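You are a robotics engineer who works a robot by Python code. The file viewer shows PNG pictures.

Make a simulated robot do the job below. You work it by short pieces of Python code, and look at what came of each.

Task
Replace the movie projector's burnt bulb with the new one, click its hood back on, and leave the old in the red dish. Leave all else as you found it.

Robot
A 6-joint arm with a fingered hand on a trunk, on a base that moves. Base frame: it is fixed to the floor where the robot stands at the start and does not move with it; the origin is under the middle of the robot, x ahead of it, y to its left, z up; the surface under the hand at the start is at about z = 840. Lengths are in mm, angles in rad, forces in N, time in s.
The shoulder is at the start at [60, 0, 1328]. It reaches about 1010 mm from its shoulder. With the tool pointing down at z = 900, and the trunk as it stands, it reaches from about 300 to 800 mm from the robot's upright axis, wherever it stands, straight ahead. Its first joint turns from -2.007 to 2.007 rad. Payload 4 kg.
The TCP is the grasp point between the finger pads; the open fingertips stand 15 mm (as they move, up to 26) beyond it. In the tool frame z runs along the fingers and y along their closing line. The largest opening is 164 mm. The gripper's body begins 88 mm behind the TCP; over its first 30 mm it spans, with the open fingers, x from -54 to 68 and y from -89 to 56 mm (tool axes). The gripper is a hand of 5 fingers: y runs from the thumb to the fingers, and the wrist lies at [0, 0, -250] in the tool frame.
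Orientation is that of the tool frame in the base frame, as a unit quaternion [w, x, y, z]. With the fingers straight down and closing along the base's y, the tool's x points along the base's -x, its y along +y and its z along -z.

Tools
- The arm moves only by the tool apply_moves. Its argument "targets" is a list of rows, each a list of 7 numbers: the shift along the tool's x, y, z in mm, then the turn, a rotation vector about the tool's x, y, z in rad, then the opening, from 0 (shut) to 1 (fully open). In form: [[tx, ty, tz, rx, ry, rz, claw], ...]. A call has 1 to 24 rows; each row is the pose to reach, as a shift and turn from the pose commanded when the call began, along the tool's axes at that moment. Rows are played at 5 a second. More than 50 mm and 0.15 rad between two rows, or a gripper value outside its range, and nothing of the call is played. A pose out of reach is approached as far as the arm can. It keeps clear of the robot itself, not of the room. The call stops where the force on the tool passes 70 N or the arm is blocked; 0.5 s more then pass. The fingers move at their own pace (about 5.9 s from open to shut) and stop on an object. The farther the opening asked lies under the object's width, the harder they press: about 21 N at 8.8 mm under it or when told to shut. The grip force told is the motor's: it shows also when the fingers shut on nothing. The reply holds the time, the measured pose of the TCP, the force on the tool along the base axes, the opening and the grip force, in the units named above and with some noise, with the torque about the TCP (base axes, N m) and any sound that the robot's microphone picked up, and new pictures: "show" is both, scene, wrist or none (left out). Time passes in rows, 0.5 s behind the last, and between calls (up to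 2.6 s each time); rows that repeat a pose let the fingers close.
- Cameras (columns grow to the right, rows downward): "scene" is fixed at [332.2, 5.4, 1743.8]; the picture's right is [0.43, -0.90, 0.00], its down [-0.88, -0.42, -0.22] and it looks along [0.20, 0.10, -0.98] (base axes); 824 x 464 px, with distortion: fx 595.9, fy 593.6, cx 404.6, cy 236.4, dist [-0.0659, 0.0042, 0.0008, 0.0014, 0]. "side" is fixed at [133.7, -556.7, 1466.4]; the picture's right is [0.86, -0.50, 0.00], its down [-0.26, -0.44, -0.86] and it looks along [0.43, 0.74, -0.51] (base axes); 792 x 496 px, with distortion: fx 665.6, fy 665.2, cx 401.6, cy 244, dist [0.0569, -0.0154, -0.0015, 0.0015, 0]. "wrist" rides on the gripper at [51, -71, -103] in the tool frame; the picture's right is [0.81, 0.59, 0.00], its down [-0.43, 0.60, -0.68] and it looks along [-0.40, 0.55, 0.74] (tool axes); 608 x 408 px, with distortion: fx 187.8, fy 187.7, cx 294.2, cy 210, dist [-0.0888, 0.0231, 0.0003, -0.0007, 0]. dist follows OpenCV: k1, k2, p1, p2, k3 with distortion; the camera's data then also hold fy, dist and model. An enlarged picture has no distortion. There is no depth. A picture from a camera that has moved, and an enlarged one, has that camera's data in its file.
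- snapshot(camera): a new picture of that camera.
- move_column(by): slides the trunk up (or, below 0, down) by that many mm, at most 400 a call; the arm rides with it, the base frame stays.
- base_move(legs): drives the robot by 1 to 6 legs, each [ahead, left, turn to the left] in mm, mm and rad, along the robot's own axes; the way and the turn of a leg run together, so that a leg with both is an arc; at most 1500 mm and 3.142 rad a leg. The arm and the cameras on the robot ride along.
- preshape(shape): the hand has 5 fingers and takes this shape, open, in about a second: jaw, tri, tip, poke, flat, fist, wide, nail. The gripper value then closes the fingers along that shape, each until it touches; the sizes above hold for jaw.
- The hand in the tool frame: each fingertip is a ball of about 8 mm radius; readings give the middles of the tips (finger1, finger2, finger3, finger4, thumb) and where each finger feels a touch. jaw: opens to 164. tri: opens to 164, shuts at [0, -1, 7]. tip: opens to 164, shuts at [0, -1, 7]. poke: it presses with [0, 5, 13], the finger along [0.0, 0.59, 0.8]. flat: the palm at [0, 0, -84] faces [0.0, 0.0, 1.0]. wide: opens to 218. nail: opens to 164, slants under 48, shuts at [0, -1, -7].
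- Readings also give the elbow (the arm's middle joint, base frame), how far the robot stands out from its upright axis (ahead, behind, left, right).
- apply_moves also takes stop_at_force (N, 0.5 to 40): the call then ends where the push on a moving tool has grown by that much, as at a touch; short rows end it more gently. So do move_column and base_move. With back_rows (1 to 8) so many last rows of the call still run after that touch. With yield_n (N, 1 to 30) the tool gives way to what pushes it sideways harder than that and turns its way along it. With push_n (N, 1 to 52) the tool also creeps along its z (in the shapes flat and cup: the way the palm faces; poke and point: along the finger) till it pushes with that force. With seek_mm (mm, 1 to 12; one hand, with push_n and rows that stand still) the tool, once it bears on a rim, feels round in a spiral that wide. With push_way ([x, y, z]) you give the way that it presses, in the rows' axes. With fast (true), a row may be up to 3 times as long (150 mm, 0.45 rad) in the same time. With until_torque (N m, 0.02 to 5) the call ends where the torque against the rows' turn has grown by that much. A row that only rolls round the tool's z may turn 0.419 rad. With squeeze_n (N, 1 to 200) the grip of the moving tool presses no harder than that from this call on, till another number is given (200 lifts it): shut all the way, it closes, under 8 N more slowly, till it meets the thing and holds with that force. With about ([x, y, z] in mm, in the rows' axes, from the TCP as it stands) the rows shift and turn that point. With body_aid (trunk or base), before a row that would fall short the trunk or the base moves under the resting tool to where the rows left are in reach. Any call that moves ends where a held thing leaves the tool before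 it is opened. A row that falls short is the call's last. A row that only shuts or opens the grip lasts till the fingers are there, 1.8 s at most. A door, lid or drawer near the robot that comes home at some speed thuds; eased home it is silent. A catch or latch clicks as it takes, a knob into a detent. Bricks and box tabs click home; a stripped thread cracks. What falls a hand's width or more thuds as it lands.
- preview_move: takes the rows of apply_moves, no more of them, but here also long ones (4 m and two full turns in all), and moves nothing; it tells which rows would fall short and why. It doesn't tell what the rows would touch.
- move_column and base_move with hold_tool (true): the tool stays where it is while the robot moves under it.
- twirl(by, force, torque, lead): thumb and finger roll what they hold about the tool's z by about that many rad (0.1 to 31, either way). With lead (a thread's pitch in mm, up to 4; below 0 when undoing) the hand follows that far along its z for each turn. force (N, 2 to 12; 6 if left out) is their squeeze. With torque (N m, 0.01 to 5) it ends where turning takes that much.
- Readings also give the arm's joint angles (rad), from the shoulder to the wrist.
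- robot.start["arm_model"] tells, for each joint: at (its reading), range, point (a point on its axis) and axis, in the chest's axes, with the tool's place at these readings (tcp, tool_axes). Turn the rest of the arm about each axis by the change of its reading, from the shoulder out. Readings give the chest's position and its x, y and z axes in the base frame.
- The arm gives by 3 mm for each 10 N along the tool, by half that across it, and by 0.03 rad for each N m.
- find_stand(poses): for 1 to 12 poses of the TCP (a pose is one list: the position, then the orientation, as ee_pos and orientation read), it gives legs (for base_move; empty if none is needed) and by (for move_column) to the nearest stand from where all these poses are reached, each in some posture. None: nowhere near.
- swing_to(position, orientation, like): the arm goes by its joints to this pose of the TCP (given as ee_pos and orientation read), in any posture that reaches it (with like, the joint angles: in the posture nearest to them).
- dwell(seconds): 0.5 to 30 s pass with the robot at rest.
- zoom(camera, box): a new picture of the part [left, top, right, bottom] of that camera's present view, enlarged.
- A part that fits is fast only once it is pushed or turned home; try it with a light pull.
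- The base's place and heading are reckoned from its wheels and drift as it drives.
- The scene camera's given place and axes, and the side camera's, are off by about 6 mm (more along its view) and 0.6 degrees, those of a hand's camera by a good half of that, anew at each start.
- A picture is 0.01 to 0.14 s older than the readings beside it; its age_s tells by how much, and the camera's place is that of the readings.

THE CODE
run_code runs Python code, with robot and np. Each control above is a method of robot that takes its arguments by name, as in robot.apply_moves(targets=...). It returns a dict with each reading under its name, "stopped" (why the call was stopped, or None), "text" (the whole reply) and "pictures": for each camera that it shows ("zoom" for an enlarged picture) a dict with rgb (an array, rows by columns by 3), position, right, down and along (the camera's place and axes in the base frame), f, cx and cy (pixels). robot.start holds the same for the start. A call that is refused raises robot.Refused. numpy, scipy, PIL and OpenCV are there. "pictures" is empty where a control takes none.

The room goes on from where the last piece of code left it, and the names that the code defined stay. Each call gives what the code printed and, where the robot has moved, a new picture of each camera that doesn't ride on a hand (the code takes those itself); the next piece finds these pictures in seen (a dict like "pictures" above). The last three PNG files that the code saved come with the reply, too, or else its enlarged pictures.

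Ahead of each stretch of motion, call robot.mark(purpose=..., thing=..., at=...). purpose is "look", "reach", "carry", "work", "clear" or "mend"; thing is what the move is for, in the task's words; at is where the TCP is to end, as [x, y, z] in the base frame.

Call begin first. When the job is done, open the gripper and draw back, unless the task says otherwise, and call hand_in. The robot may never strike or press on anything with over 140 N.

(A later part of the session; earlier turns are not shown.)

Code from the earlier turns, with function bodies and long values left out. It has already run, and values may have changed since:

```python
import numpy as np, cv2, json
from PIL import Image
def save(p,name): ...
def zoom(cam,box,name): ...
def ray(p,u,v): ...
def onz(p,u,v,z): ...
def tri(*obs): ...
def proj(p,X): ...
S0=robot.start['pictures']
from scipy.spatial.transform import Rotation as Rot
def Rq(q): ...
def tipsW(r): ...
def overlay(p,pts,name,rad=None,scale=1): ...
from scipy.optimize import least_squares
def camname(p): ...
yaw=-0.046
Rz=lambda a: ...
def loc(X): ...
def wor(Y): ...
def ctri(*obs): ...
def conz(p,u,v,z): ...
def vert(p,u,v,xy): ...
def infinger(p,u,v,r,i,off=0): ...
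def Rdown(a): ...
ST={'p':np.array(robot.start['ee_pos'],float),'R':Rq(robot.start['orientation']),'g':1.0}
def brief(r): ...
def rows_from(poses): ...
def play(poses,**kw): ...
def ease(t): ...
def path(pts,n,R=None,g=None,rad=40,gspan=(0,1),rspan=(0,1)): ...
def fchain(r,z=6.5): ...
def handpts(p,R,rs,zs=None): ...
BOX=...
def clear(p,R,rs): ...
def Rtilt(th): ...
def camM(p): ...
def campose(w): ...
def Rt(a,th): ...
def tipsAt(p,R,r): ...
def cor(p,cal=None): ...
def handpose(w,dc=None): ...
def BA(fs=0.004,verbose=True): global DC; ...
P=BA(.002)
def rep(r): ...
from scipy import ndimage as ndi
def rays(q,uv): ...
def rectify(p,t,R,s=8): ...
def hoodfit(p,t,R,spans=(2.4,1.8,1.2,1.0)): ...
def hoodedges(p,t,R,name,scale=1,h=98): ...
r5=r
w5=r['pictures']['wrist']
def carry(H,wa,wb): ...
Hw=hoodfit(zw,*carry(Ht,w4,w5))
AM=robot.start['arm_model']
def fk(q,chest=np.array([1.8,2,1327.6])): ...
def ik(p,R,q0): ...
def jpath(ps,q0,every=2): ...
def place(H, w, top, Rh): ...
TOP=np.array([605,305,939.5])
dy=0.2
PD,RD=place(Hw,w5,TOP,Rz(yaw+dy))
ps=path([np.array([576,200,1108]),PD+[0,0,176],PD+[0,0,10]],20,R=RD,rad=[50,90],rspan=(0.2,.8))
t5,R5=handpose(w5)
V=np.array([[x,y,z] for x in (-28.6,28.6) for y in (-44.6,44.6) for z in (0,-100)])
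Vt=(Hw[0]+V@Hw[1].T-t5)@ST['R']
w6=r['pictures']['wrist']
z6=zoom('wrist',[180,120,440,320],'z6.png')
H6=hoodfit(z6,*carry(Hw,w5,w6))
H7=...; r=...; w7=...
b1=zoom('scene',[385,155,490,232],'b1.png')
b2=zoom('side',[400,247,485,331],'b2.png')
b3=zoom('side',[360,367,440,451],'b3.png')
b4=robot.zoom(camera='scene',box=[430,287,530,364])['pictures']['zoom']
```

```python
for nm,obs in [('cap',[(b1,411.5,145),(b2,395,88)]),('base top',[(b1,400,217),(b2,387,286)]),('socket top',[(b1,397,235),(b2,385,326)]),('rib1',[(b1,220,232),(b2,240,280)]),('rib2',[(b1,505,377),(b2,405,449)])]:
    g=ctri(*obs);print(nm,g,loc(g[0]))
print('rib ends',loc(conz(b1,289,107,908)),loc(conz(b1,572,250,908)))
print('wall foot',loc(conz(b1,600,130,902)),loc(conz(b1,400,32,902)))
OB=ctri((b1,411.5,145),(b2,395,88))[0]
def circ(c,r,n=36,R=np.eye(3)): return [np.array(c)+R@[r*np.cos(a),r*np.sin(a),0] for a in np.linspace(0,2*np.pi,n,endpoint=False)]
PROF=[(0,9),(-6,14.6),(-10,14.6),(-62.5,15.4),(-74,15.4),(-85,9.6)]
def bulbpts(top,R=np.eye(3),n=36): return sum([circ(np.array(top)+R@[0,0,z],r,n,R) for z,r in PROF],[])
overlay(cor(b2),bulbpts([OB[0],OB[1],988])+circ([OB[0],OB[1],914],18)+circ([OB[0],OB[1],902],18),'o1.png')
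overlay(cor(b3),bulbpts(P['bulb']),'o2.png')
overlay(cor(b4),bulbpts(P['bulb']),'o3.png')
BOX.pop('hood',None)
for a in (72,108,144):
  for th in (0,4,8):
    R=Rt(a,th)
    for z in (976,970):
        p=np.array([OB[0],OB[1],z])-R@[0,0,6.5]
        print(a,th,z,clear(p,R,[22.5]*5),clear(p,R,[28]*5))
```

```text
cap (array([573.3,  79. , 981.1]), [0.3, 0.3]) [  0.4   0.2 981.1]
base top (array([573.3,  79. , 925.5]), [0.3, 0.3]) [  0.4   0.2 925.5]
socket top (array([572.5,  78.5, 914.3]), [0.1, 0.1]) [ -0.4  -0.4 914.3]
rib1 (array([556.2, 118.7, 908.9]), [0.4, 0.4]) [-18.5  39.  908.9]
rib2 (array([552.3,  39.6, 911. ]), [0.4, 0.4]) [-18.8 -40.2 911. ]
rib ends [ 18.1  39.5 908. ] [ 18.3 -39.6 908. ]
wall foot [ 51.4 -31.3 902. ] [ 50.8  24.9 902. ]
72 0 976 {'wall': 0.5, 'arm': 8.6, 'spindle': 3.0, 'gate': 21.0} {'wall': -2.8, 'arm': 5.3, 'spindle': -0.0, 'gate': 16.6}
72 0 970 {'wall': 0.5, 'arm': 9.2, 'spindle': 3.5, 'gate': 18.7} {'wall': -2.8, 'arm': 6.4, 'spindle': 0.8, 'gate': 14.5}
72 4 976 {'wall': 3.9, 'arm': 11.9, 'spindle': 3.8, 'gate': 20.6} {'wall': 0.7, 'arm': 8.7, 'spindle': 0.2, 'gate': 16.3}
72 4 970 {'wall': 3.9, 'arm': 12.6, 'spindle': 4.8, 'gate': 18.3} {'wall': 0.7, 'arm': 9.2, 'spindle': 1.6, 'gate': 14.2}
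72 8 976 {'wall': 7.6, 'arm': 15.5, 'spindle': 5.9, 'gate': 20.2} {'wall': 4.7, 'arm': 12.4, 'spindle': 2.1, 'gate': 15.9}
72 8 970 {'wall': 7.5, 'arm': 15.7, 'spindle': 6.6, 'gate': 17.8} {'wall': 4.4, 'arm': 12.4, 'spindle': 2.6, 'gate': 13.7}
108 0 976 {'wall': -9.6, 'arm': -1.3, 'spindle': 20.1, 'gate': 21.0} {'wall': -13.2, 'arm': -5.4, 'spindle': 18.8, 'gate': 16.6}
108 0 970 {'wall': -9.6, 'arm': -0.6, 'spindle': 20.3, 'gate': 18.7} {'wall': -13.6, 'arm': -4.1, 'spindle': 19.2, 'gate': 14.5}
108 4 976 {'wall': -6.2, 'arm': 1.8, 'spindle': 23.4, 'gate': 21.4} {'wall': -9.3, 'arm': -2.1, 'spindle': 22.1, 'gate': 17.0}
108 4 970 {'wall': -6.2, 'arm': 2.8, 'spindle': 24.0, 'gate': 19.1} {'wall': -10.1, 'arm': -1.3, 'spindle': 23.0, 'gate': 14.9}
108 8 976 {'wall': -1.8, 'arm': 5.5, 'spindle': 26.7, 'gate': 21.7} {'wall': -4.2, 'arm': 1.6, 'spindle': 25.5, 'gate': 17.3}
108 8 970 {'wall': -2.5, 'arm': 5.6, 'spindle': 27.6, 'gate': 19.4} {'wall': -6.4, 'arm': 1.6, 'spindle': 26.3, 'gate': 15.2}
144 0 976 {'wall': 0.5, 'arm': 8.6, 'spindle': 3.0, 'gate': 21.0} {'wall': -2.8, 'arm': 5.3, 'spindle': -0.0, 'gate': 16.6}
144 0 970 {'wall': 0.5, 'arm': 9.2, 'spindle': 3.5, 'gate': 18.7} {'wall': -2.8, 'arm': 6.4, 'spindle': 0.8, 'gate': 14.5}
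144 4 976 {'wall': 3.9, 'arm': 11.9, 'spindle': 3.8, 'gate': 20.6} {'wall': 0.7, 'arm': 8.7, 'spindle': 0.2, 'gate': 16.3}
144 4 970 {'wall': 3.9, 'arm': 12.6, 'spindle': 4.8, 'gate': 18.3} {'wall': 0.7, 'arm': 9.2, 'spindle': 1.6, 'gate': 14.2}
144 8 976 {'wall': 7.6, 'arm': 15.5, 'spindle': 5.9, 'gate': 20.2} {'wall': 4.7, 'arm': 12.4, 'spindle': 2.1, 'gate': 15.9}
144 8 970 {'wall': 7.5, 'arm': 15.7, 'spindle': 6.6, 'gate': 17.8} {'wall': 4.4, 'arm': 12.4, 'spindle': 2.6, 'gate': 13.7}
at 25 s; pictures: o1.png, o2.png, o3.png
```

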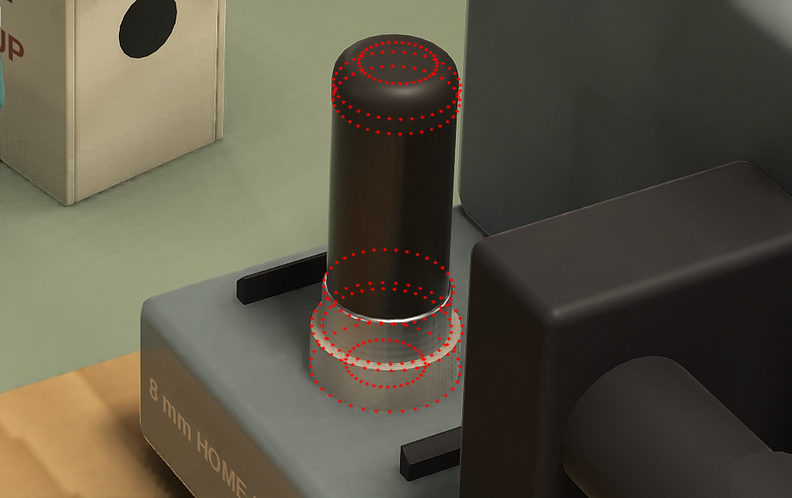

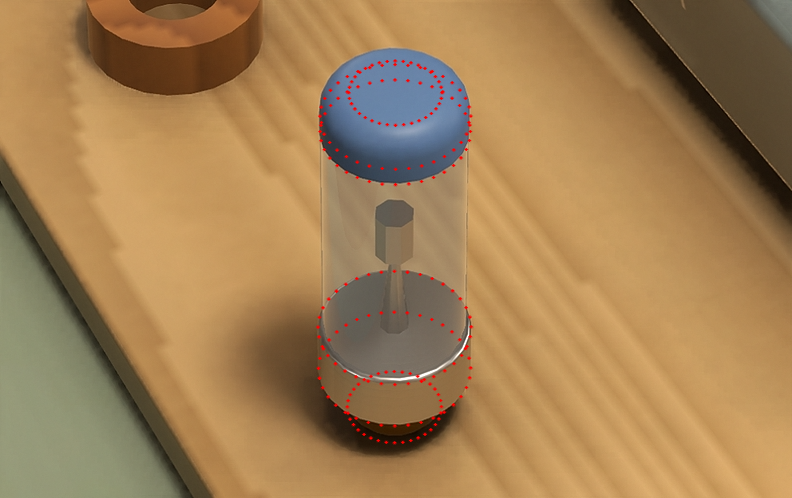

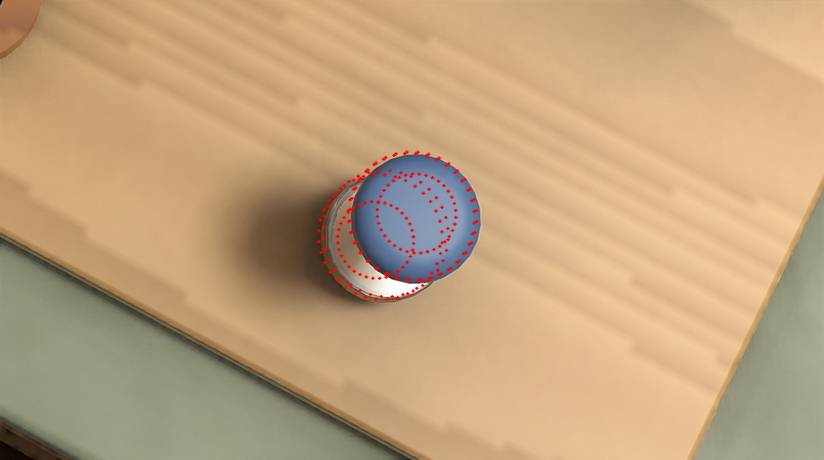

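```python
BOX['wall']=([51.3,-192,900],[94,53,1027])
def az(p): return np.arctan2(p[1]-2,p[0]-60.5)
def Rb(p,a,th):
    A=az(p); return Rz(A)@Rot.from_euler('y',-np.radians(th)).as_matrix()@Rdown(np.radians(a)+yaw-A)
SOCK=np.array([573.1,78.9,0])
for a in (70,72,75,78):
  for th in (8,10,12):
    R=Rb(SOCK,a,th); o=[]
    for rr in (22.5,27):
        c=[clear(SOCK+[0,0,z]-R@[0,0,6.5],R,[rr]*5) for z in range(962,1030,6)]
        o.append({k:min(x[k] for x in c) for k in c[0]})
    print(a,th,o)
for p,z in ((SOCK,968),(np.array([427.5,-56.5,0]),917),(np.array([585,-238,0]),910)):
    print(ik(p+[0,0,z],Rb(p,74,10),r5['joint angles']).round(2))
```

```text
70 8 [{'wall': 3.9, 'arm': 14.6, 'spindle': 4.7, 'gate': 13.5}, {'wall': 1.2, 'arm': 11.9, 'spindle': 1.5, 'gate': 10.5}]
70 10 [{'wall': 5.7, 'arm': 16.4, 'spindle': 6.0, 'gate': 12.9}, {'wall': 3.1, 'arm': 13.8, 'spindle': 2.8, 'gate': 9.8}]
70 12 [{'wall': 7.7, 'arm': 18.4, 'spindle': 7.4, 'gate': 12.0}, {'wall': 5.1, 'arm': 15.8, 'spindle': 4.2, 'gate': 9.1}]
72 8 [{'wall': 4.8, 'arm': 15.5, 'spindle': 4.9, 'gate': 13.1}, {'wall': 2.2, 'arm': 12.9, 'spindle': 1.6, 'gate': 10.0}]
72 10 [{'wall': 6.6, 'arm': 17.3, 'spindle': 6.0, 'gate': 12.5}, {'wall': 4.0, 'arm': 14.7, 'spindle': 2.7, 'gate': 9.3}]
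72 12 [{'wall': 8.4, 'arm': 19.1, 'spindle': 7.2, 'gate': 11.7}, {'wall': 5.9, 'arm': 16.6, 'spindle': 4.0, 'gate': 8.7}]
75 8 [{'wall': 3.3, 'arm': 14.0, 'spindle': 5.6, 'gate': 12.5}, {'wall': 0.6, 'arm': 11.3, 'spindle': 2.5, 'gate': 9.5}]
75 10 [{'wall': 5.1, 'arm': 15.8, 'spindle': 6.4, 'gate': 11.9}, {'wall': 2.4, 'arm': 13.1, 'spindle': 3.3, 'gate': 8.8}]
75 12 [{'wall': 6.9, 'arm': 17.6, 'spindle': 7.5, 'gate': 11.4}, {'wall': 4.3, 'arm': 15.0, 'spindle': 4.3, 'gate': 8.1}]
78 8 [{'wall': 1.8, 'arm': 12.5, 'spindle': 6.8, 'gate': 12.1}, {'wall': -1.0, 'arm': 9.7, 'spindle': 4.1, 'gate': 9.1}]
78 10 [{'wall': 3.7, 'arm': 14.4, 'spindle': 7.4, 'gate': 11.6}, {'wall': 0.9, 'arm': 11.6, 'spindle': 4.6, 'gate': 8.5}]
78 12 [{'wall': 5.5, 'arm': 16.2, 'spindle': 8.2, 'gate': 11.0}, {'wall': 2.8, 'arm': 13.5, 'spindle': 5.2, 'gate': 7.8}]
[-0.15  0.74 -0.    1.96  0.    0.27 -1.1 ]
[ 0.16  0.73 -0.    2.35 -0.   -0.11 -1.4 ]
[ 0.43  0.97  0.    1.7  -0.    0.31 -1.67]
at 25 s; pictures: none, as the robot has not moved
```

```python
RB=Rb(SOCK,72.5,9); PB=SOCK+[0,0,964]-RB@[0,0,6.5]
robot.mark(purpose='clear',thing="projector's hood",at=[float(v) for v in ST['p']])
try:
    r=robot.preshape(shape='jaw'); brief(r)
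except robot.Refused as e: print('refused',e)
w8=robot.snapshot(camera='wrist')['pictures']['wrist']
z8=zoom('wrist',[180,120,440,320],'z8.png'); H8=hoodfit(z8,*H7)
ST['p']=(handpose(w8)[0]+handpose(w7)[0])/2; ST['R']=RD; ST['g']=1.0
hov=PB+[0,0,52]
ps=path([ST['p']+[-12,0,135],hov+[-8,20,42],hov],24,R=RB,g=38/164,rad=[70,45],rspan=(.2,.85))
cl=[]
for p,R,g in ps:
    r_=g*82+8+5; cl.append(min(clear(p,R,[r_]*5).values()))
print(cl); print([(int(p[2]),int(g*82+8)) for p,R,g in ps[:10]])
if r['shape']=='jaw' and min(cl)>5:
    robot.mark(purpose='reach',thing="burnt bulb",at=[float(v) for v in PB])
    r=play(ps,show='wrist'); rep(r); r9=r; w9=r['pictures']['wrist']
    z9=zoom('wrist',[200,90,400,260],'z9.png'); overlay(cor(z9),bulbpts(SOCK+[0,0,988]),'z9.png',scale=2)
```

```text
time: 26.0
ee_pos: [609.7, 303.8, 929.0]
orientation: [0.136, -0.239, 0.961, -0.011]
ft_force: [-0.7, 0.6, 0.2]
moment: [0.02, -0.01, 0.03]
finger_gap: 156.0
finger_force: 0.0
shape: jaw
fingertips: [[85.8, -28.7, 5.7], [52.7, 72.0, 6.9], [-52.2, 70.6, 7.0], [-86.0, -28.3, 6.6], [0.1, -86.5, 6.9]]
joint angles: [-0.543, 0.976, 0.0, 1.609, -0.325, 0.314, -1.22]
elbow: [329.0, 163.6, 1492.3]
trunk travel left (down, up): [-856.0, 134.0]
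robot x, y, heading: [1.7, 0.1, 0.001]
stands out: [709.0, 308.0, 401.0, 308.0]
chest position: [2.9, 2.2, 1329.4]
chest axes: [[1.0, 0.0, -0.0018], [0.0, 1.0, -0.0021], [0.0018, 0.0021, 1.0]]
hood top [605.7  306.73 939.21] rot deg [-0.19 -0.27 11.27] bottom [606.19 306.43 841.21] rms 0.11 336
[86.4, 88.5, 90.7, 91.6, 92.3, 92.6, 92.2, 90.0, 86.3, 78.7, 66.4, 54.8, 48.0, 48.7, 36.1, 25.1, 25.1, 25.4, 23.1, 17.5, 13.8, 9.0, 7.5, 8.1]
[(930, 87), (935, 84), (943, 82), (954, 79), (968, 76), (984, 74), (1001, 71), (1020, 69), (1038, 66), (1053, 63)]
time: 31.4
ee_pos: [572.2, 77.8, 1023.7]
orientation: [0.073, 0.175, 0.982, 0.024]
ft_force: [-0.1, 0.1, -0.2]
moment: [0.02, 0.01, -0.02]
finger_gap: 40.1
finger_force: 5.1
shape: jaw
fingertips: [[22.1, -5.9, 4.9], [12.8, 17.9, 4.9], [-14.4, 19.3, 4.2], [-22.4, -7.4, 4.0], [-0.1, -24.9, 5.0]]
joint angles: [-0.152, 0.609, 0.0, 1.984, -0.005, 0.393, -1.061]
elbow: [290.4, 36.0, 1596.1]
joints allow a turn about the tool's z of: [4.014, -1.92]
trunk travel left (down, up): [-856.0, 134.0]
robot x, y, heading: [1.7, 0.1, 0.001]
stands out: [629.0, 308.0, 308.0, 308.0]
chest position: [2.1, 1.2, 1328.5]
chest axes: [[1.0, 0.0, -0.0016], [0.0, 1.0, -0.0012], [0.0016, 0.0012, 1.0]]
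cmd [ 572.1   78.7 1022.4] cam [ 571.9   78.  1022.8] [-0.0033  0.0032 -0.0011]
tips local [[-22.8, 0.3, 1014.6], [-7.0, 20.2, 1017.5], [19.0, 13.2, 1022.0], [18.6, -14.6, 1021.4], [-7.5, -24.5, 1016.1]]
at 31 s; pictures: scene, side, z8.png, z9.png
```

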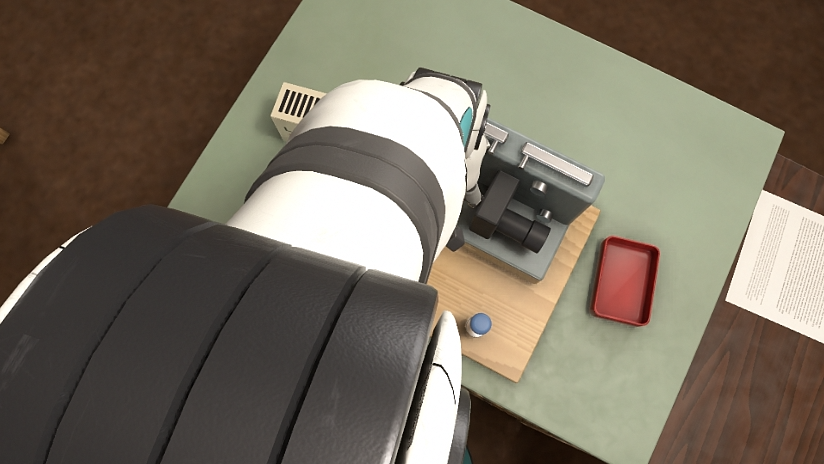

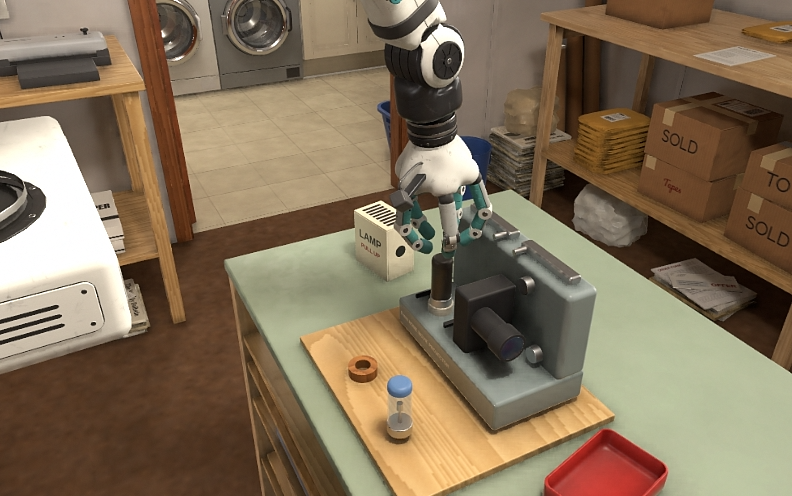

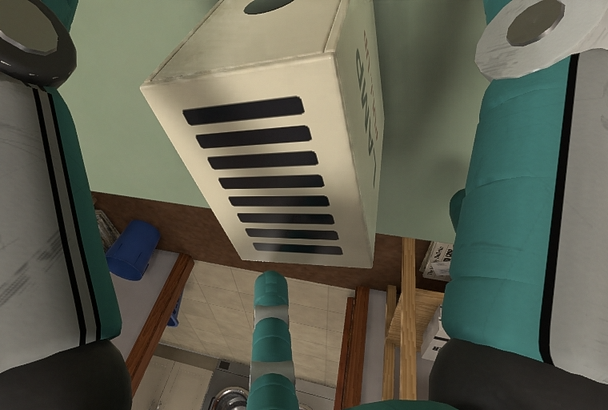

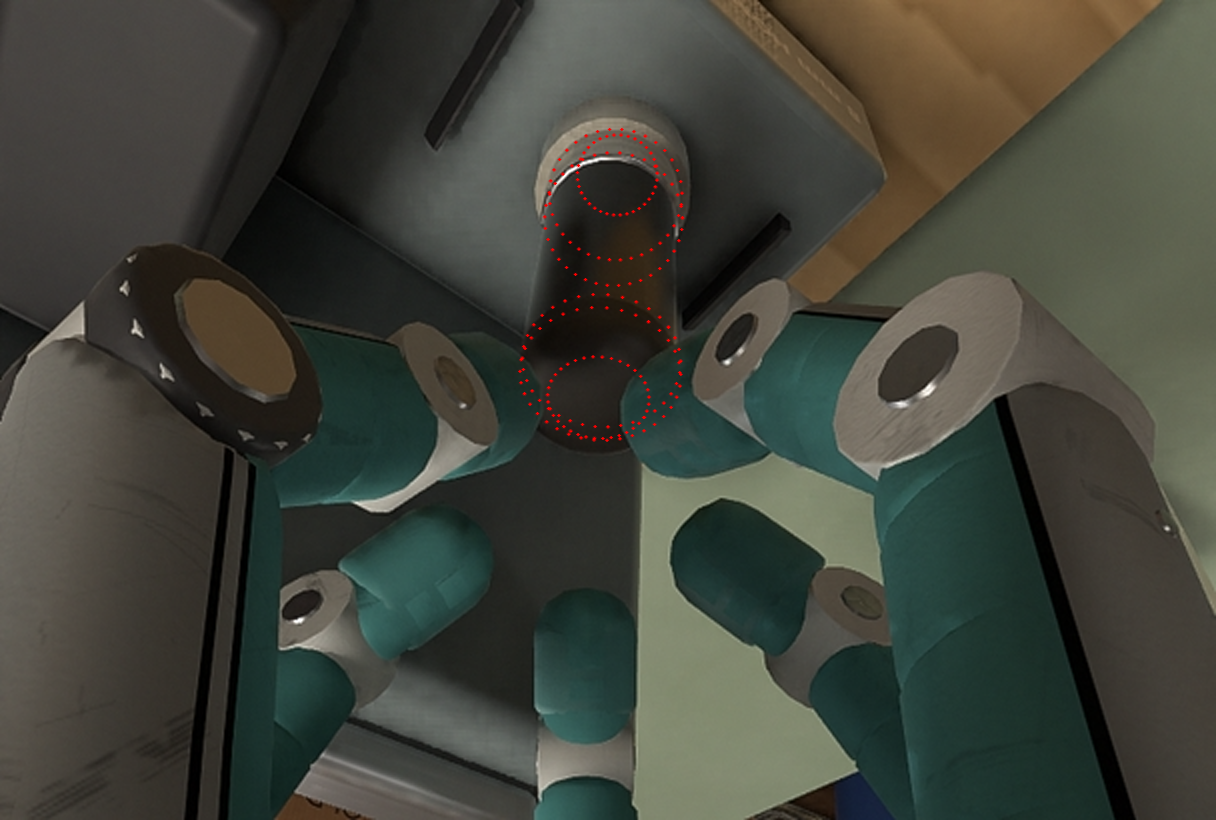

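```python
z10=zoom('wrist',[200,90,400,260],'z10.png'); t,R=handpose(z10)
overlay(cor(z10),list(t+np.array(r9['fingertips'])@R.T),'z10.png',8,scale=2)
z11=zoom('side',[390,170,510,290],'z11.png'); overlay(cor(z11),list(t+np.array(r9['fingertips'])@R.T),'z11.png',8)
```

```text
at 31 s; pictures: z10.png, z11.png
```

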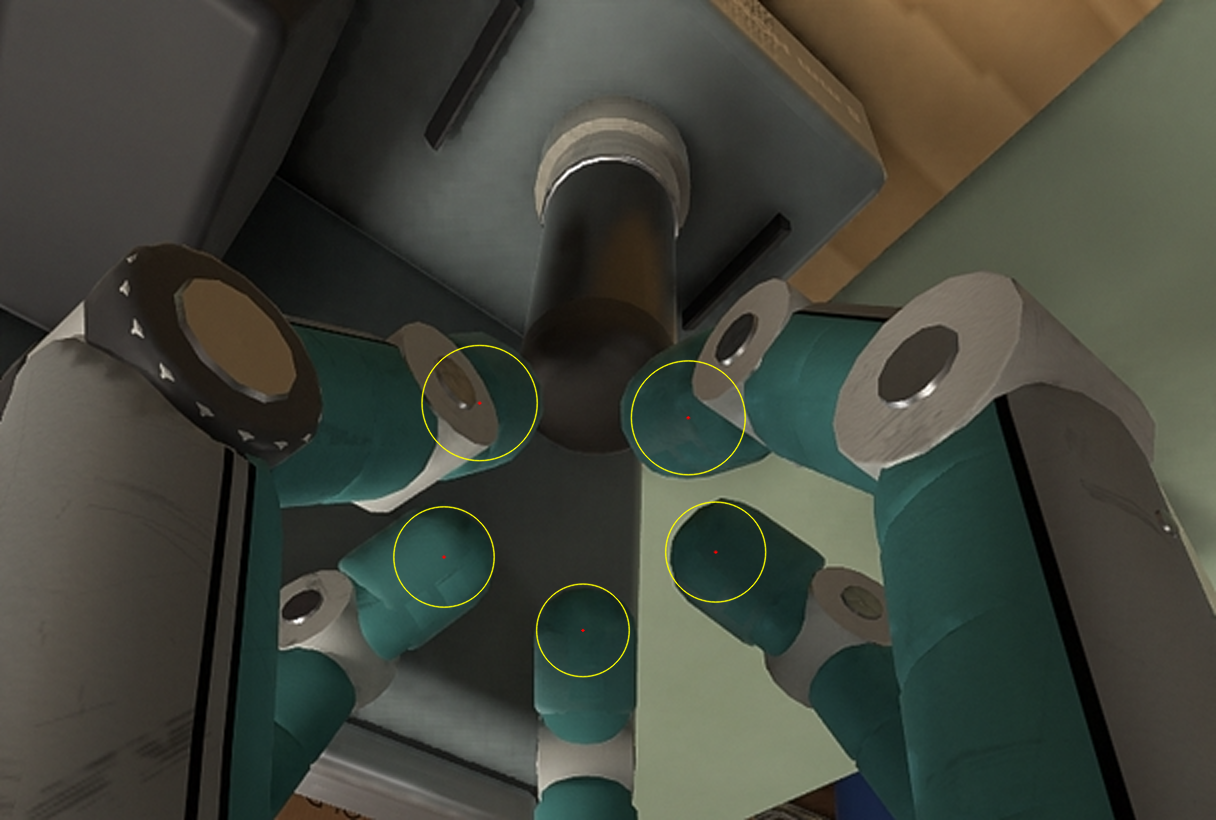

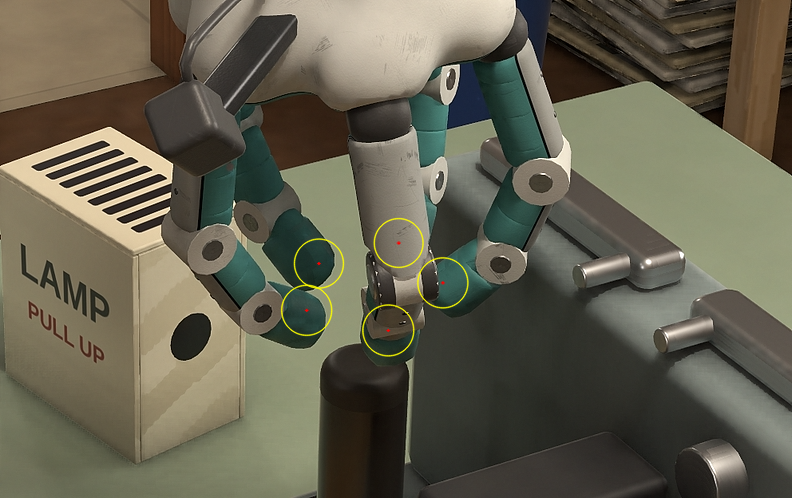

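```python
def radii(r): return np.linalg.norm(np.array(r['fingertips'])[:,:2],axis=1).round(1)
r=play(path([PB+[0,0,38]],3,g=42/164,gspan=(0,.3)),stop_at_force=4,show='wrist'); rep(r); print(radii(r))
if not r['stopped'] and radii(r).min()>25.5 and radii(r).max()<31:
    r=play(path([PB],7),stop_at_force=4,show='wrist'); rep(r); print(radii(r)); w10=r['pictures']['wrist']
    z10=zoom('wrist',[200,100,400,330],'z10.png')
    z11=zoom('side',[390,200,510,320],'z11.png')
```

```text
time: 32.4
ee_pos: [573.2, 78.1, 1008.3]
orientation: [0.073, 0.175, 0.982, 0.024]
ft_force: [0.2, 0.2, -1.1]
moment: [0.0, 0.0, 0.0]
finger_gap: 41.6
finger_force: 0.0
shape: jaw
fingertips: [[27.8, -9.0, 7.0], [16.3, 23.3, 6.2], [-16.6, 22.4, 6.7], [-26.8, -8.8, 6.8], [-0.7, -29.1, 6.4]]
joint angles: [-0.15, 0.641, 0.0, 1.979, -0.005, 0.367, -1.063]
elbow: [297.9, 37.9, 1589.1]
joints allow a turn about the tool's z of: [4.014, -1.92]
trunk travel left (down, up): [-856.0, 134.0]
robot x, y, heading: [1.7, 0.1, 0.001]
stands out: [630.0, 308.0, 308.0, 308.0]
chest position: [2.2, 1.2, 1328.5]
chest axes: [[1.0, 0.0, -0.0017], [0.0, 1.0, -0.0011], [0.0017, 0.0011, 1.0]]
cmd [ 572.1   78.7 1008.4] cam [ 571.7   78.2 1009.7] [-0.001   0.0036  0.0004]
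tips local [[-29.0, -0.7, 998.4], [-8.8, 26.6, 1003.1], [22.1, 15.8, 1007.0], [22.5, -17.0, 1006.0], [-8.1, -28.5, 1001.4]]
[29.2 28.4 27.9 28.2 29.1]
time: 34.8
ee_pos: [572.8, 78.0, 971.5]
orientation: [0.073, 0.175, 0.982, 0.024]
ft_force: [0.8, -0.6, 0.2]
moment: [-0.01, -0.01, 0.01]
finger_gap: 41.6
finger_force: 0.0
shape: jaw
fingertips: [[27.8, -9.0, 7.0], [16.3, 23.3, 6.2], [-16.6, 22.4, 6.7], [-26.8, -8.8, 6.8], [-0.7, -29.1, 6.4]]
joint angles: [-0.15, 0.73, 0.0, 1.955, -0.007, 0.302, -1.061]
elbow: [318.7, 36.6, 1564.6]
joints allow a turn about the tool's z of: [4.014, -1.92]
trunk travel left (down, up): [-856.0, 134.0]
robot x, y, heading: [1.7, 0.1, 0.001]
stands out: [630.0, 308.0, 308.0, 308.0]
chest position: [2.2, 1.2, 1328.5]
chest axes: [[1.0, 0.0, -0.0017], [0.0, 1.0, -0.0012], [0.0017, 0.0012, 1.0]]
cmd [572.1  78.7 970.4] cam [572.2  78.2 972.1] [-0.0019  0.0034  0.0003]
tips local [[-28.5, -0.7, 960.8], [-8.2, 26.6, 965.4], [22.6, 15.8, 969.3], [23.0, -17.0, 968.3], [-7.6, -28.5, 963.8]]
[29.2 28.4 27.9 28.2 29.1]
at 35 s; pictures: scene, side, z10.png, z11.png
```

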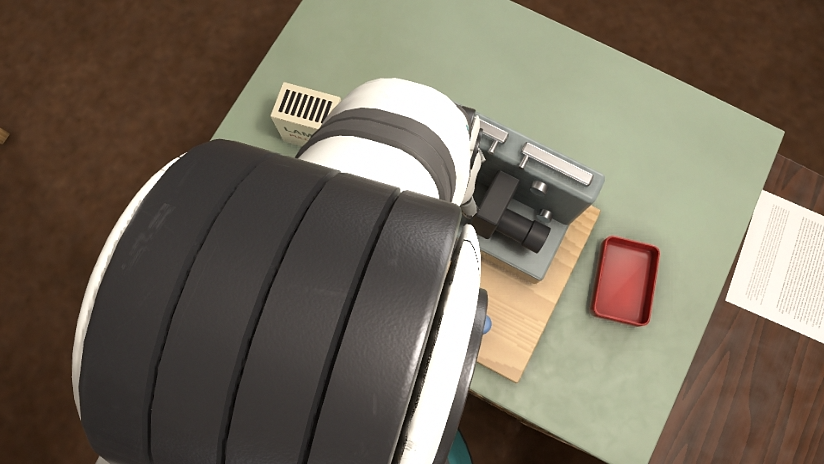

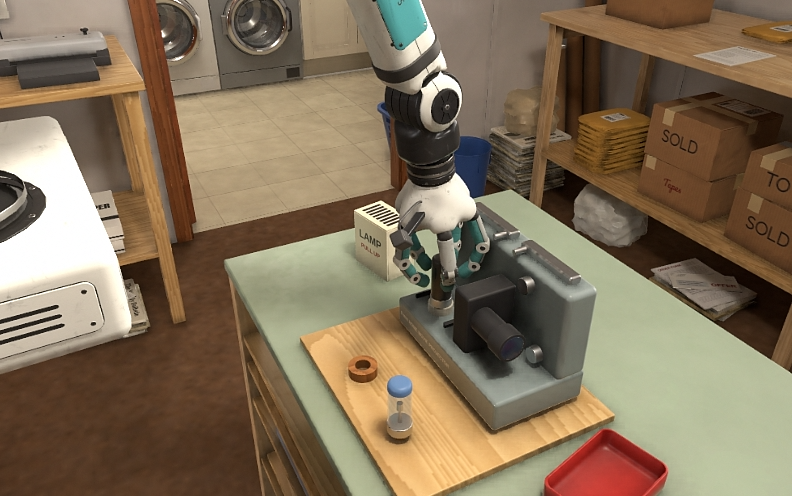

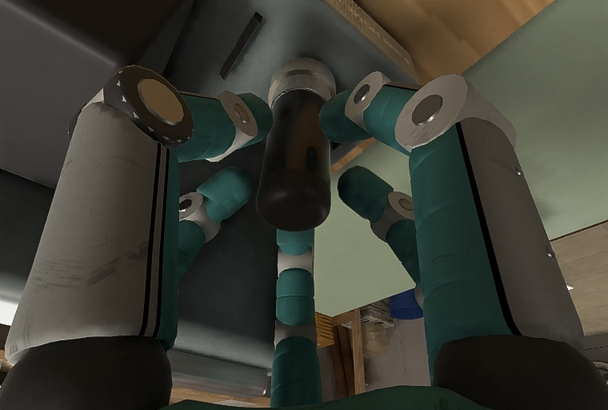

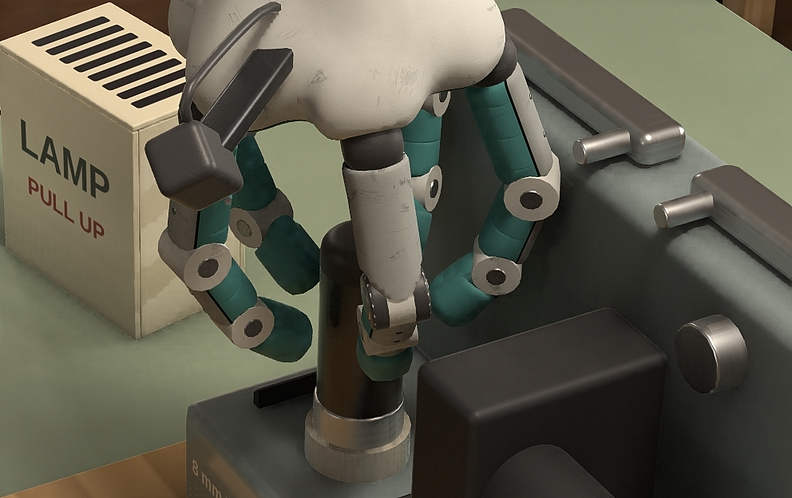

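```python
PB2=PB+[0,0.4,0]
r=play([(PB2,RB,.1)]*2,squeeze_n=14,show='wrist'); rep(r); print(radii(r)); w11=r['pictures']['wrist']; r11=r
z12=zoom('wrist',[230,115,350,245],'z12.png')
robot.mark(purpose='work',thing="burnt bulb",at=[float(v) for v in PB2+[0,0,30]])
r=play([(PB2+[0,0,z],RB,.1) for z in (2,4,7,10,14,19,24,28,30)],stop_at_force=20,show='wrist'); rep(r); w12=r['pictures']['wrist']; r12=r
z13=zoom('wrist',[230,115,350,245],'z13.png')
z14=zoom('side',[395,230,495,330],'z14.png')
```

```text
time: 36.7
ee_pos: [572.7, 78.8, 972.7]
orientation: [0.073, 0.175, 0.982, 0.023]
ft_force: [-0.1, -0.1, 1.4]
moment: [-0.04, 0.03, 0.03]
finger_gap: 24.1
finger_force: 10.0
shape: jaw
fingertips: [[19.8, -6.2, 7.1], [10.6, 15.7, 5.7], [-10.9, 16.2, 5.3], [-18.9, -6.1, 5.6], [-0.3, -20.1, 6.9]]
touch: [[15.9, -4.5, 6.7], [8.5, 11.4, 6.9], [-8.1, 10.5, 6.8], [-13.4, -5.2, 5.7], [1.8, -14.7, 6.7]]
joint angles: [-0.154, 0.728, 0.0, 1.955, -0.012, 0.305, -1.054]
elbow: [320.8, 38.7, 1567.2]
joints allow a turn about the tool's z of: [4.014, -1.92]
trunk travel left (down, up): [-856.0, 134.0]
robot x, y, heading: [1.7, 0.1, 0.001]
stands out: [624.0, 308.0, 308.0, 308.0]
chest position: [2.0, 1.2, 1328.6]
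chest axes: [[1.0, 0.0, -0.0015], [0.0, 1.0, -0.0011], [0.0015, 0.0011, 1.0]]
heard: pop
cmd [572.1  79.1 970.4] cam [571.4  78.9 973.2] [-0.0021  0.0063 -0.0002]
tips local [[-21.0, 0.3, 963.2], [-6.1, 18.3, 967.3], [14.3, 12.3, 970.6], [15.3, -11.4, 969.8], [-6.2, -19.1, 965.0]]
[20.7 18.9 19.5 19.9 20.1]
time: 39.4
ee_pos: [572.5, 78.9, 1000.9]
orientation: [0.073, 0.175, 0.982, 0.024]
ft_force: [0.4, 1.1, 0.0]
moment: [0.0, -0.02, -0.01]
finger_gap: 24.6
finger_force: 9.7
shape: jaw
fingertips: [[19.6, -5.7, 7.2], [11.6, 15.7, 6.2], [-10.9, 16.2, 5.3], [-18.9, -6.1, 5.6], [-0.4, -20.1, 5.8]]
touch: [[15.8, -5.7, 7.3], [8.8, 11.8, 6.0], [-8.4, 11.2, 6.3], [-12.8, -5.0, 5.3], [1.0, -14.8, 7.1]]
joint angles: [-0.152, 0.66, 0.0, 1.974, -0.007, 0.353, -1.059]
elbow: [307.2, 38.5, 1583.2]
joints allow a turn about the tool's z of: [4.014, -1.92]
trunk travel left (down, up): [-856.0, 134.0]
robot x, y, heading: [1.7, 0.1, 0.001]
stands out: [624.0, 308.0, 308.0, 308.0]
chest position: [2.2, 1.2, 1328.5]
chest axes: [[1.0, 0.0, -0.0017], [0.0, 1.0, -0.0012], [0.0017, 0.0012, 1.0]]
cmd [ 572.1   79.1 1000.4] cam [ 572.    79.1 1001. ] [-0.0024  0.0042  0.0002]
tips local [[-20.0, 0.9, 990.8], [-6.3, 18.9, 994.4], [15.0, 12.5, 998.4], [16.0, -11.2, 997.6], [-5.6, -18.9, 993.9]]
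at 39 s; pictures: scene, side, z12.png, z13.png, z14.png
```

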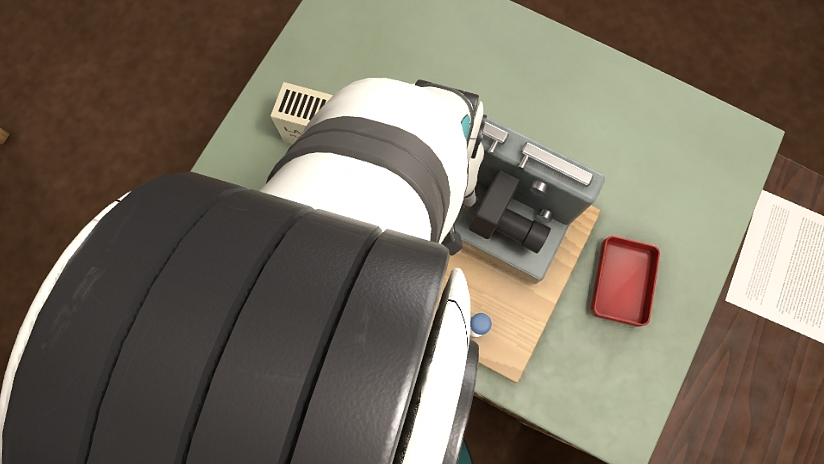

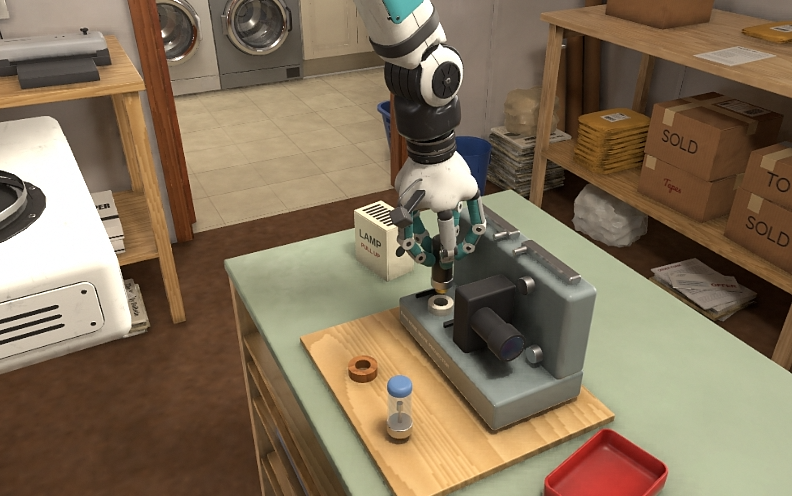

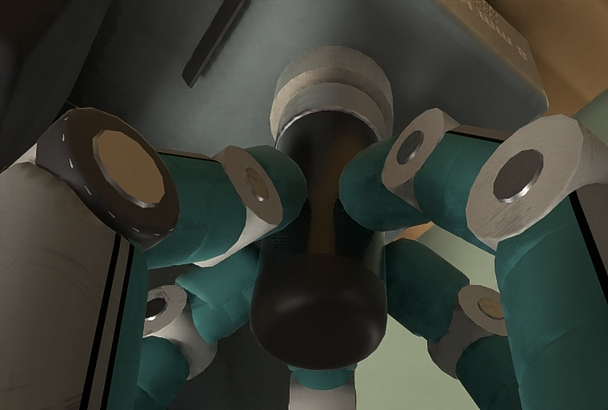

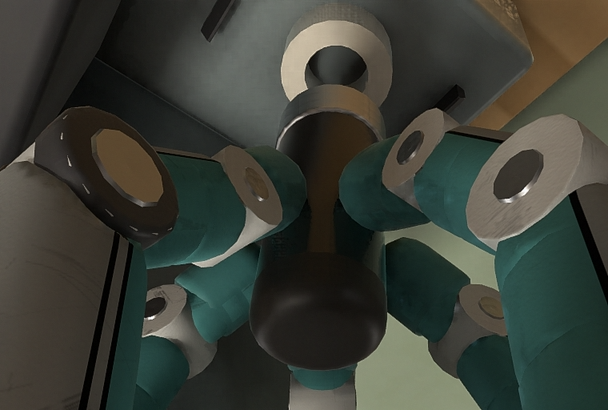

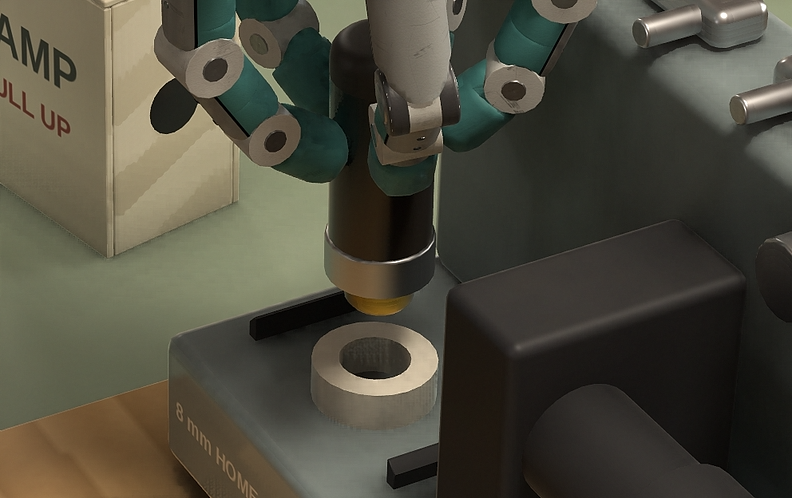

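```python
from scipy.spatial import ConvexHull
CAP=[(64,14.55)]+[(68+7*np.sin(a),7.55+7*np.cos(a)) for a in np.linspace(0,np.pi/2,7)]
PARTS=[CAP,[(11.7,14.3),(64,14.3)],[(0,14.6),(.8,15.35),(11,15.35),(11.7,14.6)]]
def ringpts(part,n=72):
    a=np.linspace(0,2*np.pi,n,endpoint=False)
    return np.vstack([np.c_[r*np.cos(a),r*np.sin(a),z+0*a] for z,r in part])
def silh(q,t,R,step=5):
    hs=[]
    for part in PARTS:
        X=ringpts(part); uv=proj(q,t+X@R.T); v=ConvexHull(uv).vertices; hs.append((X[v],uv[v]))
    out=[]
    for i,(X,uv) in enumerate(hs):
        for k in range(len(uv)):
            a,b=uv[k],uv[(k+1)%len(uv)]; L=np.linalg.norm(b-a); n=np.array([b[1]-a[1],a[0]-b[0]])/L
            m=max(1,int(L/step))
            for s in (np.arange(m)+.5)/m:
                u=a*(1-s)+b*s
                if any(cv2.pointPolygonTest(h[1].astype(np.float32),(float(u[0]),float(u[1])),True)>-.01 for j,h in enumerate(hs) if j!=i): continue
                out.append(np.r_[X[k]*(1-s)+X[(k+1)%len(uv)]*s,u,n])
    return np.array(out)
def occluded(q,X,hand):
    if hand is None: return np.zeros(len(X),bool)
    o=q['position']; d=X-o; L=np.linalg.norm(d,axis=1); d/=L[:,None]
    c=hand[:,:3]-o; s=d@c.T; dist=np.sqrt(np.maximum((c**2).sum(1)[None]-s**2,0))
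    return ((dist<hand[:,3][None]+2.5)&(s<L[:,None]+6)).any(1)
def bulbfit(pics,t,R,hand=None,name='bf.png',spans=(2.5,1.5,.9,.6)):
    qs=[cor(p) for p in pics]; off=np.zeros(3)
    for sp in spans:
        D=[]
        for p,q in zip(pics,qs):
            isw=camname(p)=='wrist'; tt=t+off*isw
            S=silh(q,tt,R); S=S[~occluded(q,tt+S[:,:3]@R.T,hand)]
            im=np.asarray(p['rgb']).astype(float)**.6; k=q['f']/((t+R@[0,0,35]-q['position'])@q['along'])
            S=S[(S[:,3]>8)&(S[:,4]>8)&(S[:,3]<im.shape[1]-8)&(S[:,4]<im.shape[0]-8)]
            ss=np.linspace(-sp*k,sp*k,41); uv=S[:,None,3:5]+ss[None,:,None]*S[:,None,5:7]
            G=0
            for c in range(3):
                gx=ndi.map_coordinates(ndi.gaussian_filter(im[...,c],.9,order=(0,1)),[uv[...,1],uv[...,0]],order=1); gy=ndi.map_coordinates(ndi.gaussian_filter(im[...,c],.9,order=(1,0)),[uv[...,1],uv[...,0]],order=1)
                G=G+(gx*S[:,5:6]+gy*S[:,6:7])**2
            G=np.sqrt(G); j=G.argmax(1); ok=(j>0)&(j<40)&(G.max(1)>.35)
            D.append((q,S[ok],uv[np.arange(len(S)),j][ok],k,isw))
        def res(x):
            R2=Rot.from_rotvec([x[3],x[4],0]).as_matrix()@R
            return np.concatenate([((proj(q,t+x[:3]+x[5:8]*isw+S[:,:3]@R2.T)-o)*S[:,5:7]).sum(1)/k for q,S,o,k,isw in D]+[x[5:8]*.2]*3)
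        s=least_squares(res,np.r_[np.zeros(5),off],loss='cauchy',f_scale=sp/5,x_scale=[1,1,1,.02,.02,1,1,1])
        t=t+s.x[:3];R=Rot.from_rotvec([s.x[3],s.x[4],0]).as_matrix()@R;off=s.x[5:8]
    ims=[]
    for p,(q,S,o,k,isw) in zip(pics,D):
        im=np.asarray(p['rgb']).astype(np.uint8).copy(); A=silh(q,t+off*isw,R)
        for u in proj(q,t+off*isw+S[::2,:3]@R.T): cv2.circle(im,(int(u[0]*16),int(u[1]*16)),8,(255,0,0),-1,cv2.LINE_AA,4)
        c=int(A[:,3].mean()); im=im[:,max(0,c-150):c+150]; ims.append(cv2.resize(im,None,fx=700/im.shape[0],fy=700/im.shape[0],interpolation=cv2.INTER_CUBIC)[:700])
    Image.fromarray(np.hstack(ims)).save(name)
    print('shoulder',t.round(2),'axis lean deg',np.degrees(R[:2,2]).round(2),'tip',(t+R@[0,0,-11]).round(2),'wrist off',off.round(2),'med',np.median(np.abs(s.fun)).round(3))
    return t,R
def handof(r):
    t,R=handpose(r['pictures']['wrist']); return handpts(t,R,radii(r))
B_seat=bulbfit([b1,b2],SOCK+[0,0,914],np.eye(3),name='bf0.png')
B_new=bulbfit([b3,b4],np.array([427.5,-56.5,862.5]),np.eye(3),name='bf1.png')
B_old=bulbfit([z13,z14],SOCK+[0,0,944],np.eye(3),handof(r12),name='bf2.png')
print('hole',ctri((z14,375,358),(z13,336,70.5)), 71/cor(z14)['f']*((SOCK+[0,0,914]-z14['position'])@z14['along']))
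d1=zoom('scene',[570,225,690,335],'d1.png')
```

```text
shoulder [572.33  78.5  915.08] axis lean deg [0.6  0.44] tip [572.21  78.41 904.08] wrist off [0. 0. 0.] med 0.098
shoulder [425.8  -58.65 864.83] axis lean deg [0.96 1.65] tip [425.61 -58.96 853.84] wrist off [0. 0. 0.] med 0.084
shoulder [572.33  77.68 945.77] axis lean deg [-1.38 -0.04] tip [572.59  77.69 934.77] wrist off [1.42 1.63 0.03] med 0.096
hole (array([572.2,  78. , 914.9]), [0.2, 0.2]) 20.233928654478987
at 39 s; pictures: bf1.png, bf2.png, d1.png
```

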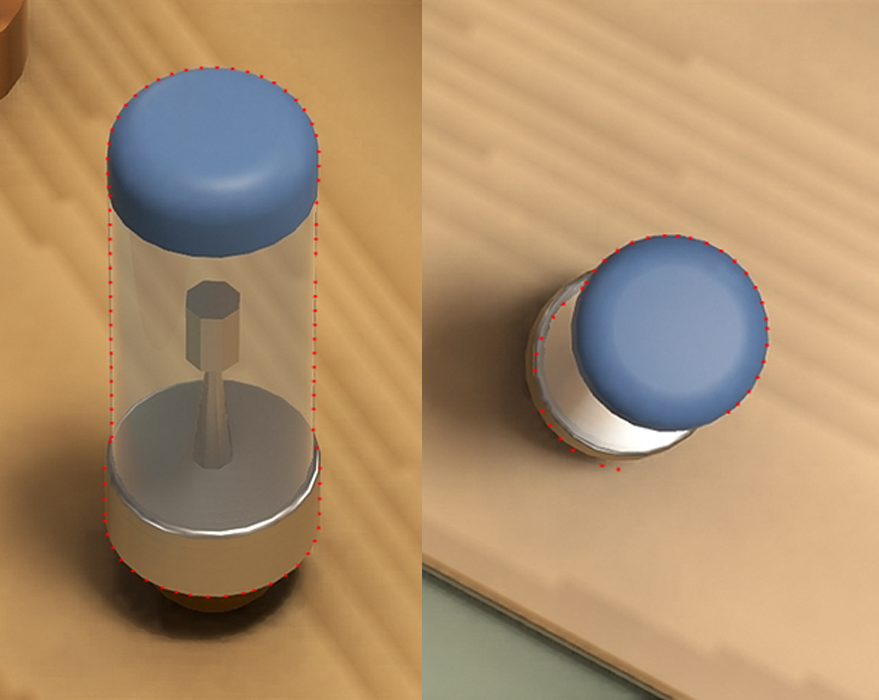

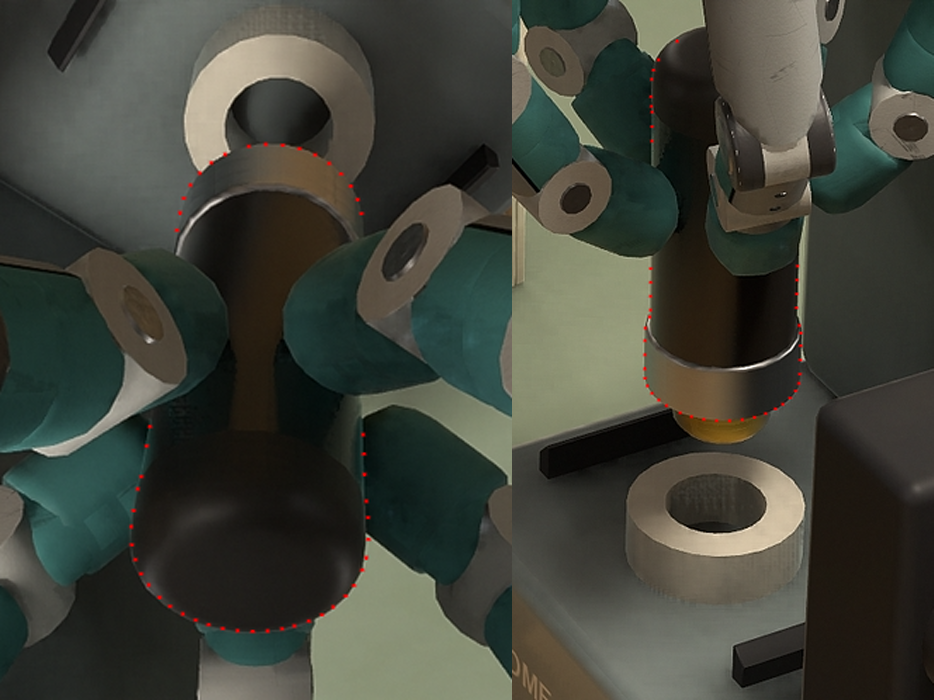

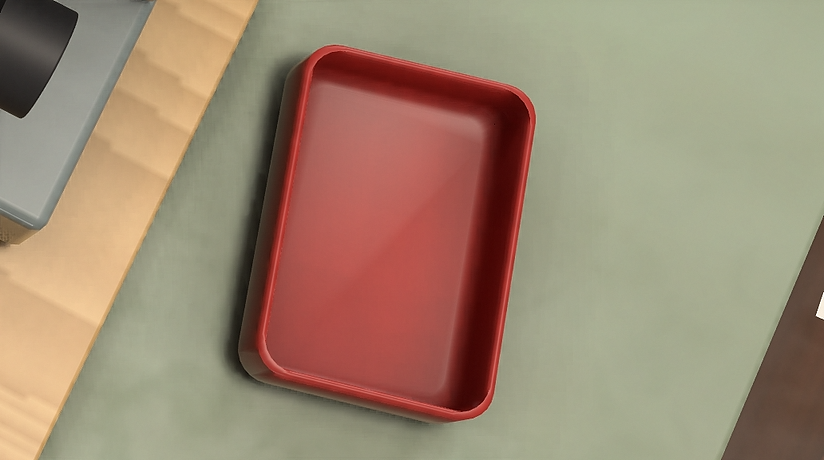

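```python
DISH=conz(d1,396,232,871); print(DISH)
RDi=Rz(az(DISH)-az(SOCK))@Rot.from_euler('y',np.radians(1.0)).as_matrix()@RB
t12,R12=handpose(w12); tipT=RB.T@(B_old[0]+[.7,.8,0]+B_old[1]@[0,0,-11]-t12)
PDi=np.array([DISH[0],DISH[1],843])-RDi@tipT; print(PDi)
ps=path([np.array([548,76,1095]),np.array([560,-150,1095]),PDi+[0,0,140]],18,R=RDi,rad=[45,60],rspan=(.25,1))
print([min(clear(p,R,[20]*5).values()) for p,R,g in ps]); print([loc(p+R@tipT).round().tolist() for p,R,g in ps])
robot.mark(purpose='carry',thing="burnt bulb",at=[float(v) for v in PDi])
r=play(ps); print(r['stopped'],r['ee_pos'],r['finger_gap'])
if not r['stopped']:
    r=robot.move_column(by=-125); brief(r); ST['p']=ST['p']+[0,0,-125]
    w13=robot.snapshot(camera='wrist')['pictures']['wrist']; print(ST['p'],handpose(w13)[0])
    z15=zoom('wrist',[230,115,350,245],'z15.png')
    z16=zoom('side',[520,360,700,496],'z16.png')
```

```text
[ 586.39122656 -233.43664214  871.        ]
[ 586.64806263 -232.87011135  909.23791479]
[11.6, 16.9, 24.6, 36.2, 53.8, 63.1, 63.9, 66.5, 70.4, 68.3, 65.4, 62.1, 64.9, 67.2, 69.0, 74.1, 78.6, 80.3]
[[-0.0, -0.0, 938.0], [-3.0, -1.0, 948.0], [-7.0, -2.0, 963.0], [-12.0, -2.0, 983.0], [-18.0, -8.0, 1007.0], [-20.0, -28.0, 1026.0], [-18.0, -59.0, 1029.0], [-15.0, -91.0, 1029.0], [-12.0, -124.0, 1029.0], [-9.0, -158.0, 1029.0], [-5.0, -190.0, 1028.0], [-0.0, -220.0, 1024.0], [6.0, -247.0, 1016.0], [12.0, -269.0, 1006.0], [19.0, -287.0, 997.0], [24.0, -300.0, 989.0], [27.0, -308.0, 985.0], [28.0, -311.0, 983.0]]
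None [584.4, -233.1, 1050.4] 24.5
time: 46.1
ee_pos: [585.8, -233.8, 926.6]
orientation: [0.068, 0.445, 0.893, 0.003]
ft_force: [-0.3, 0.2, -0.4]
moment: [-0.03, 0.0, 0.02]
finger_gap: 24.5
finger_force: 10.1
shape: jaw
fingertips: [[18.7, -5.9, 7.2], [11.6, 15.7, 6.2], [-10.9, 16.2, 5.3], [-18.9, -6.1, 5.6], [-0.4, -20.1, 5.8]]
touch: [[14.9, -5.3, 6.8], [9.2, 10.5, 6.5], [-7.6, 11.3, 5.6], [-12.8, -5.1, 5.9], [0.5, -14.9, 6.9]]
joint angles: [0.419, 0.66, 0.0, 1.777, 0.002, 0.567, -1.068]
elbow: [285.4, -100.8, 1460.0]
trunk travel left (down, up): [-731.0, 259.0]
robot x, y, heading: [1.7, 0.1, 0.001]
stands out: [643.0, 308.0, 308.0, 308.0]
chest position: [2.8, 1.1, 1202.6]
chest axes: [[1.0, 0.0, -0.0016], [0.0, 1.0, 0.0], [0.0016, 0.0, 1.0]]
[ 586.64806263 -232.87011135  924.23791479] [ 583.60428654 -232.0499938   925.35489373]
at 46 s; pictures: scene, side, z15.png, z16.png
```

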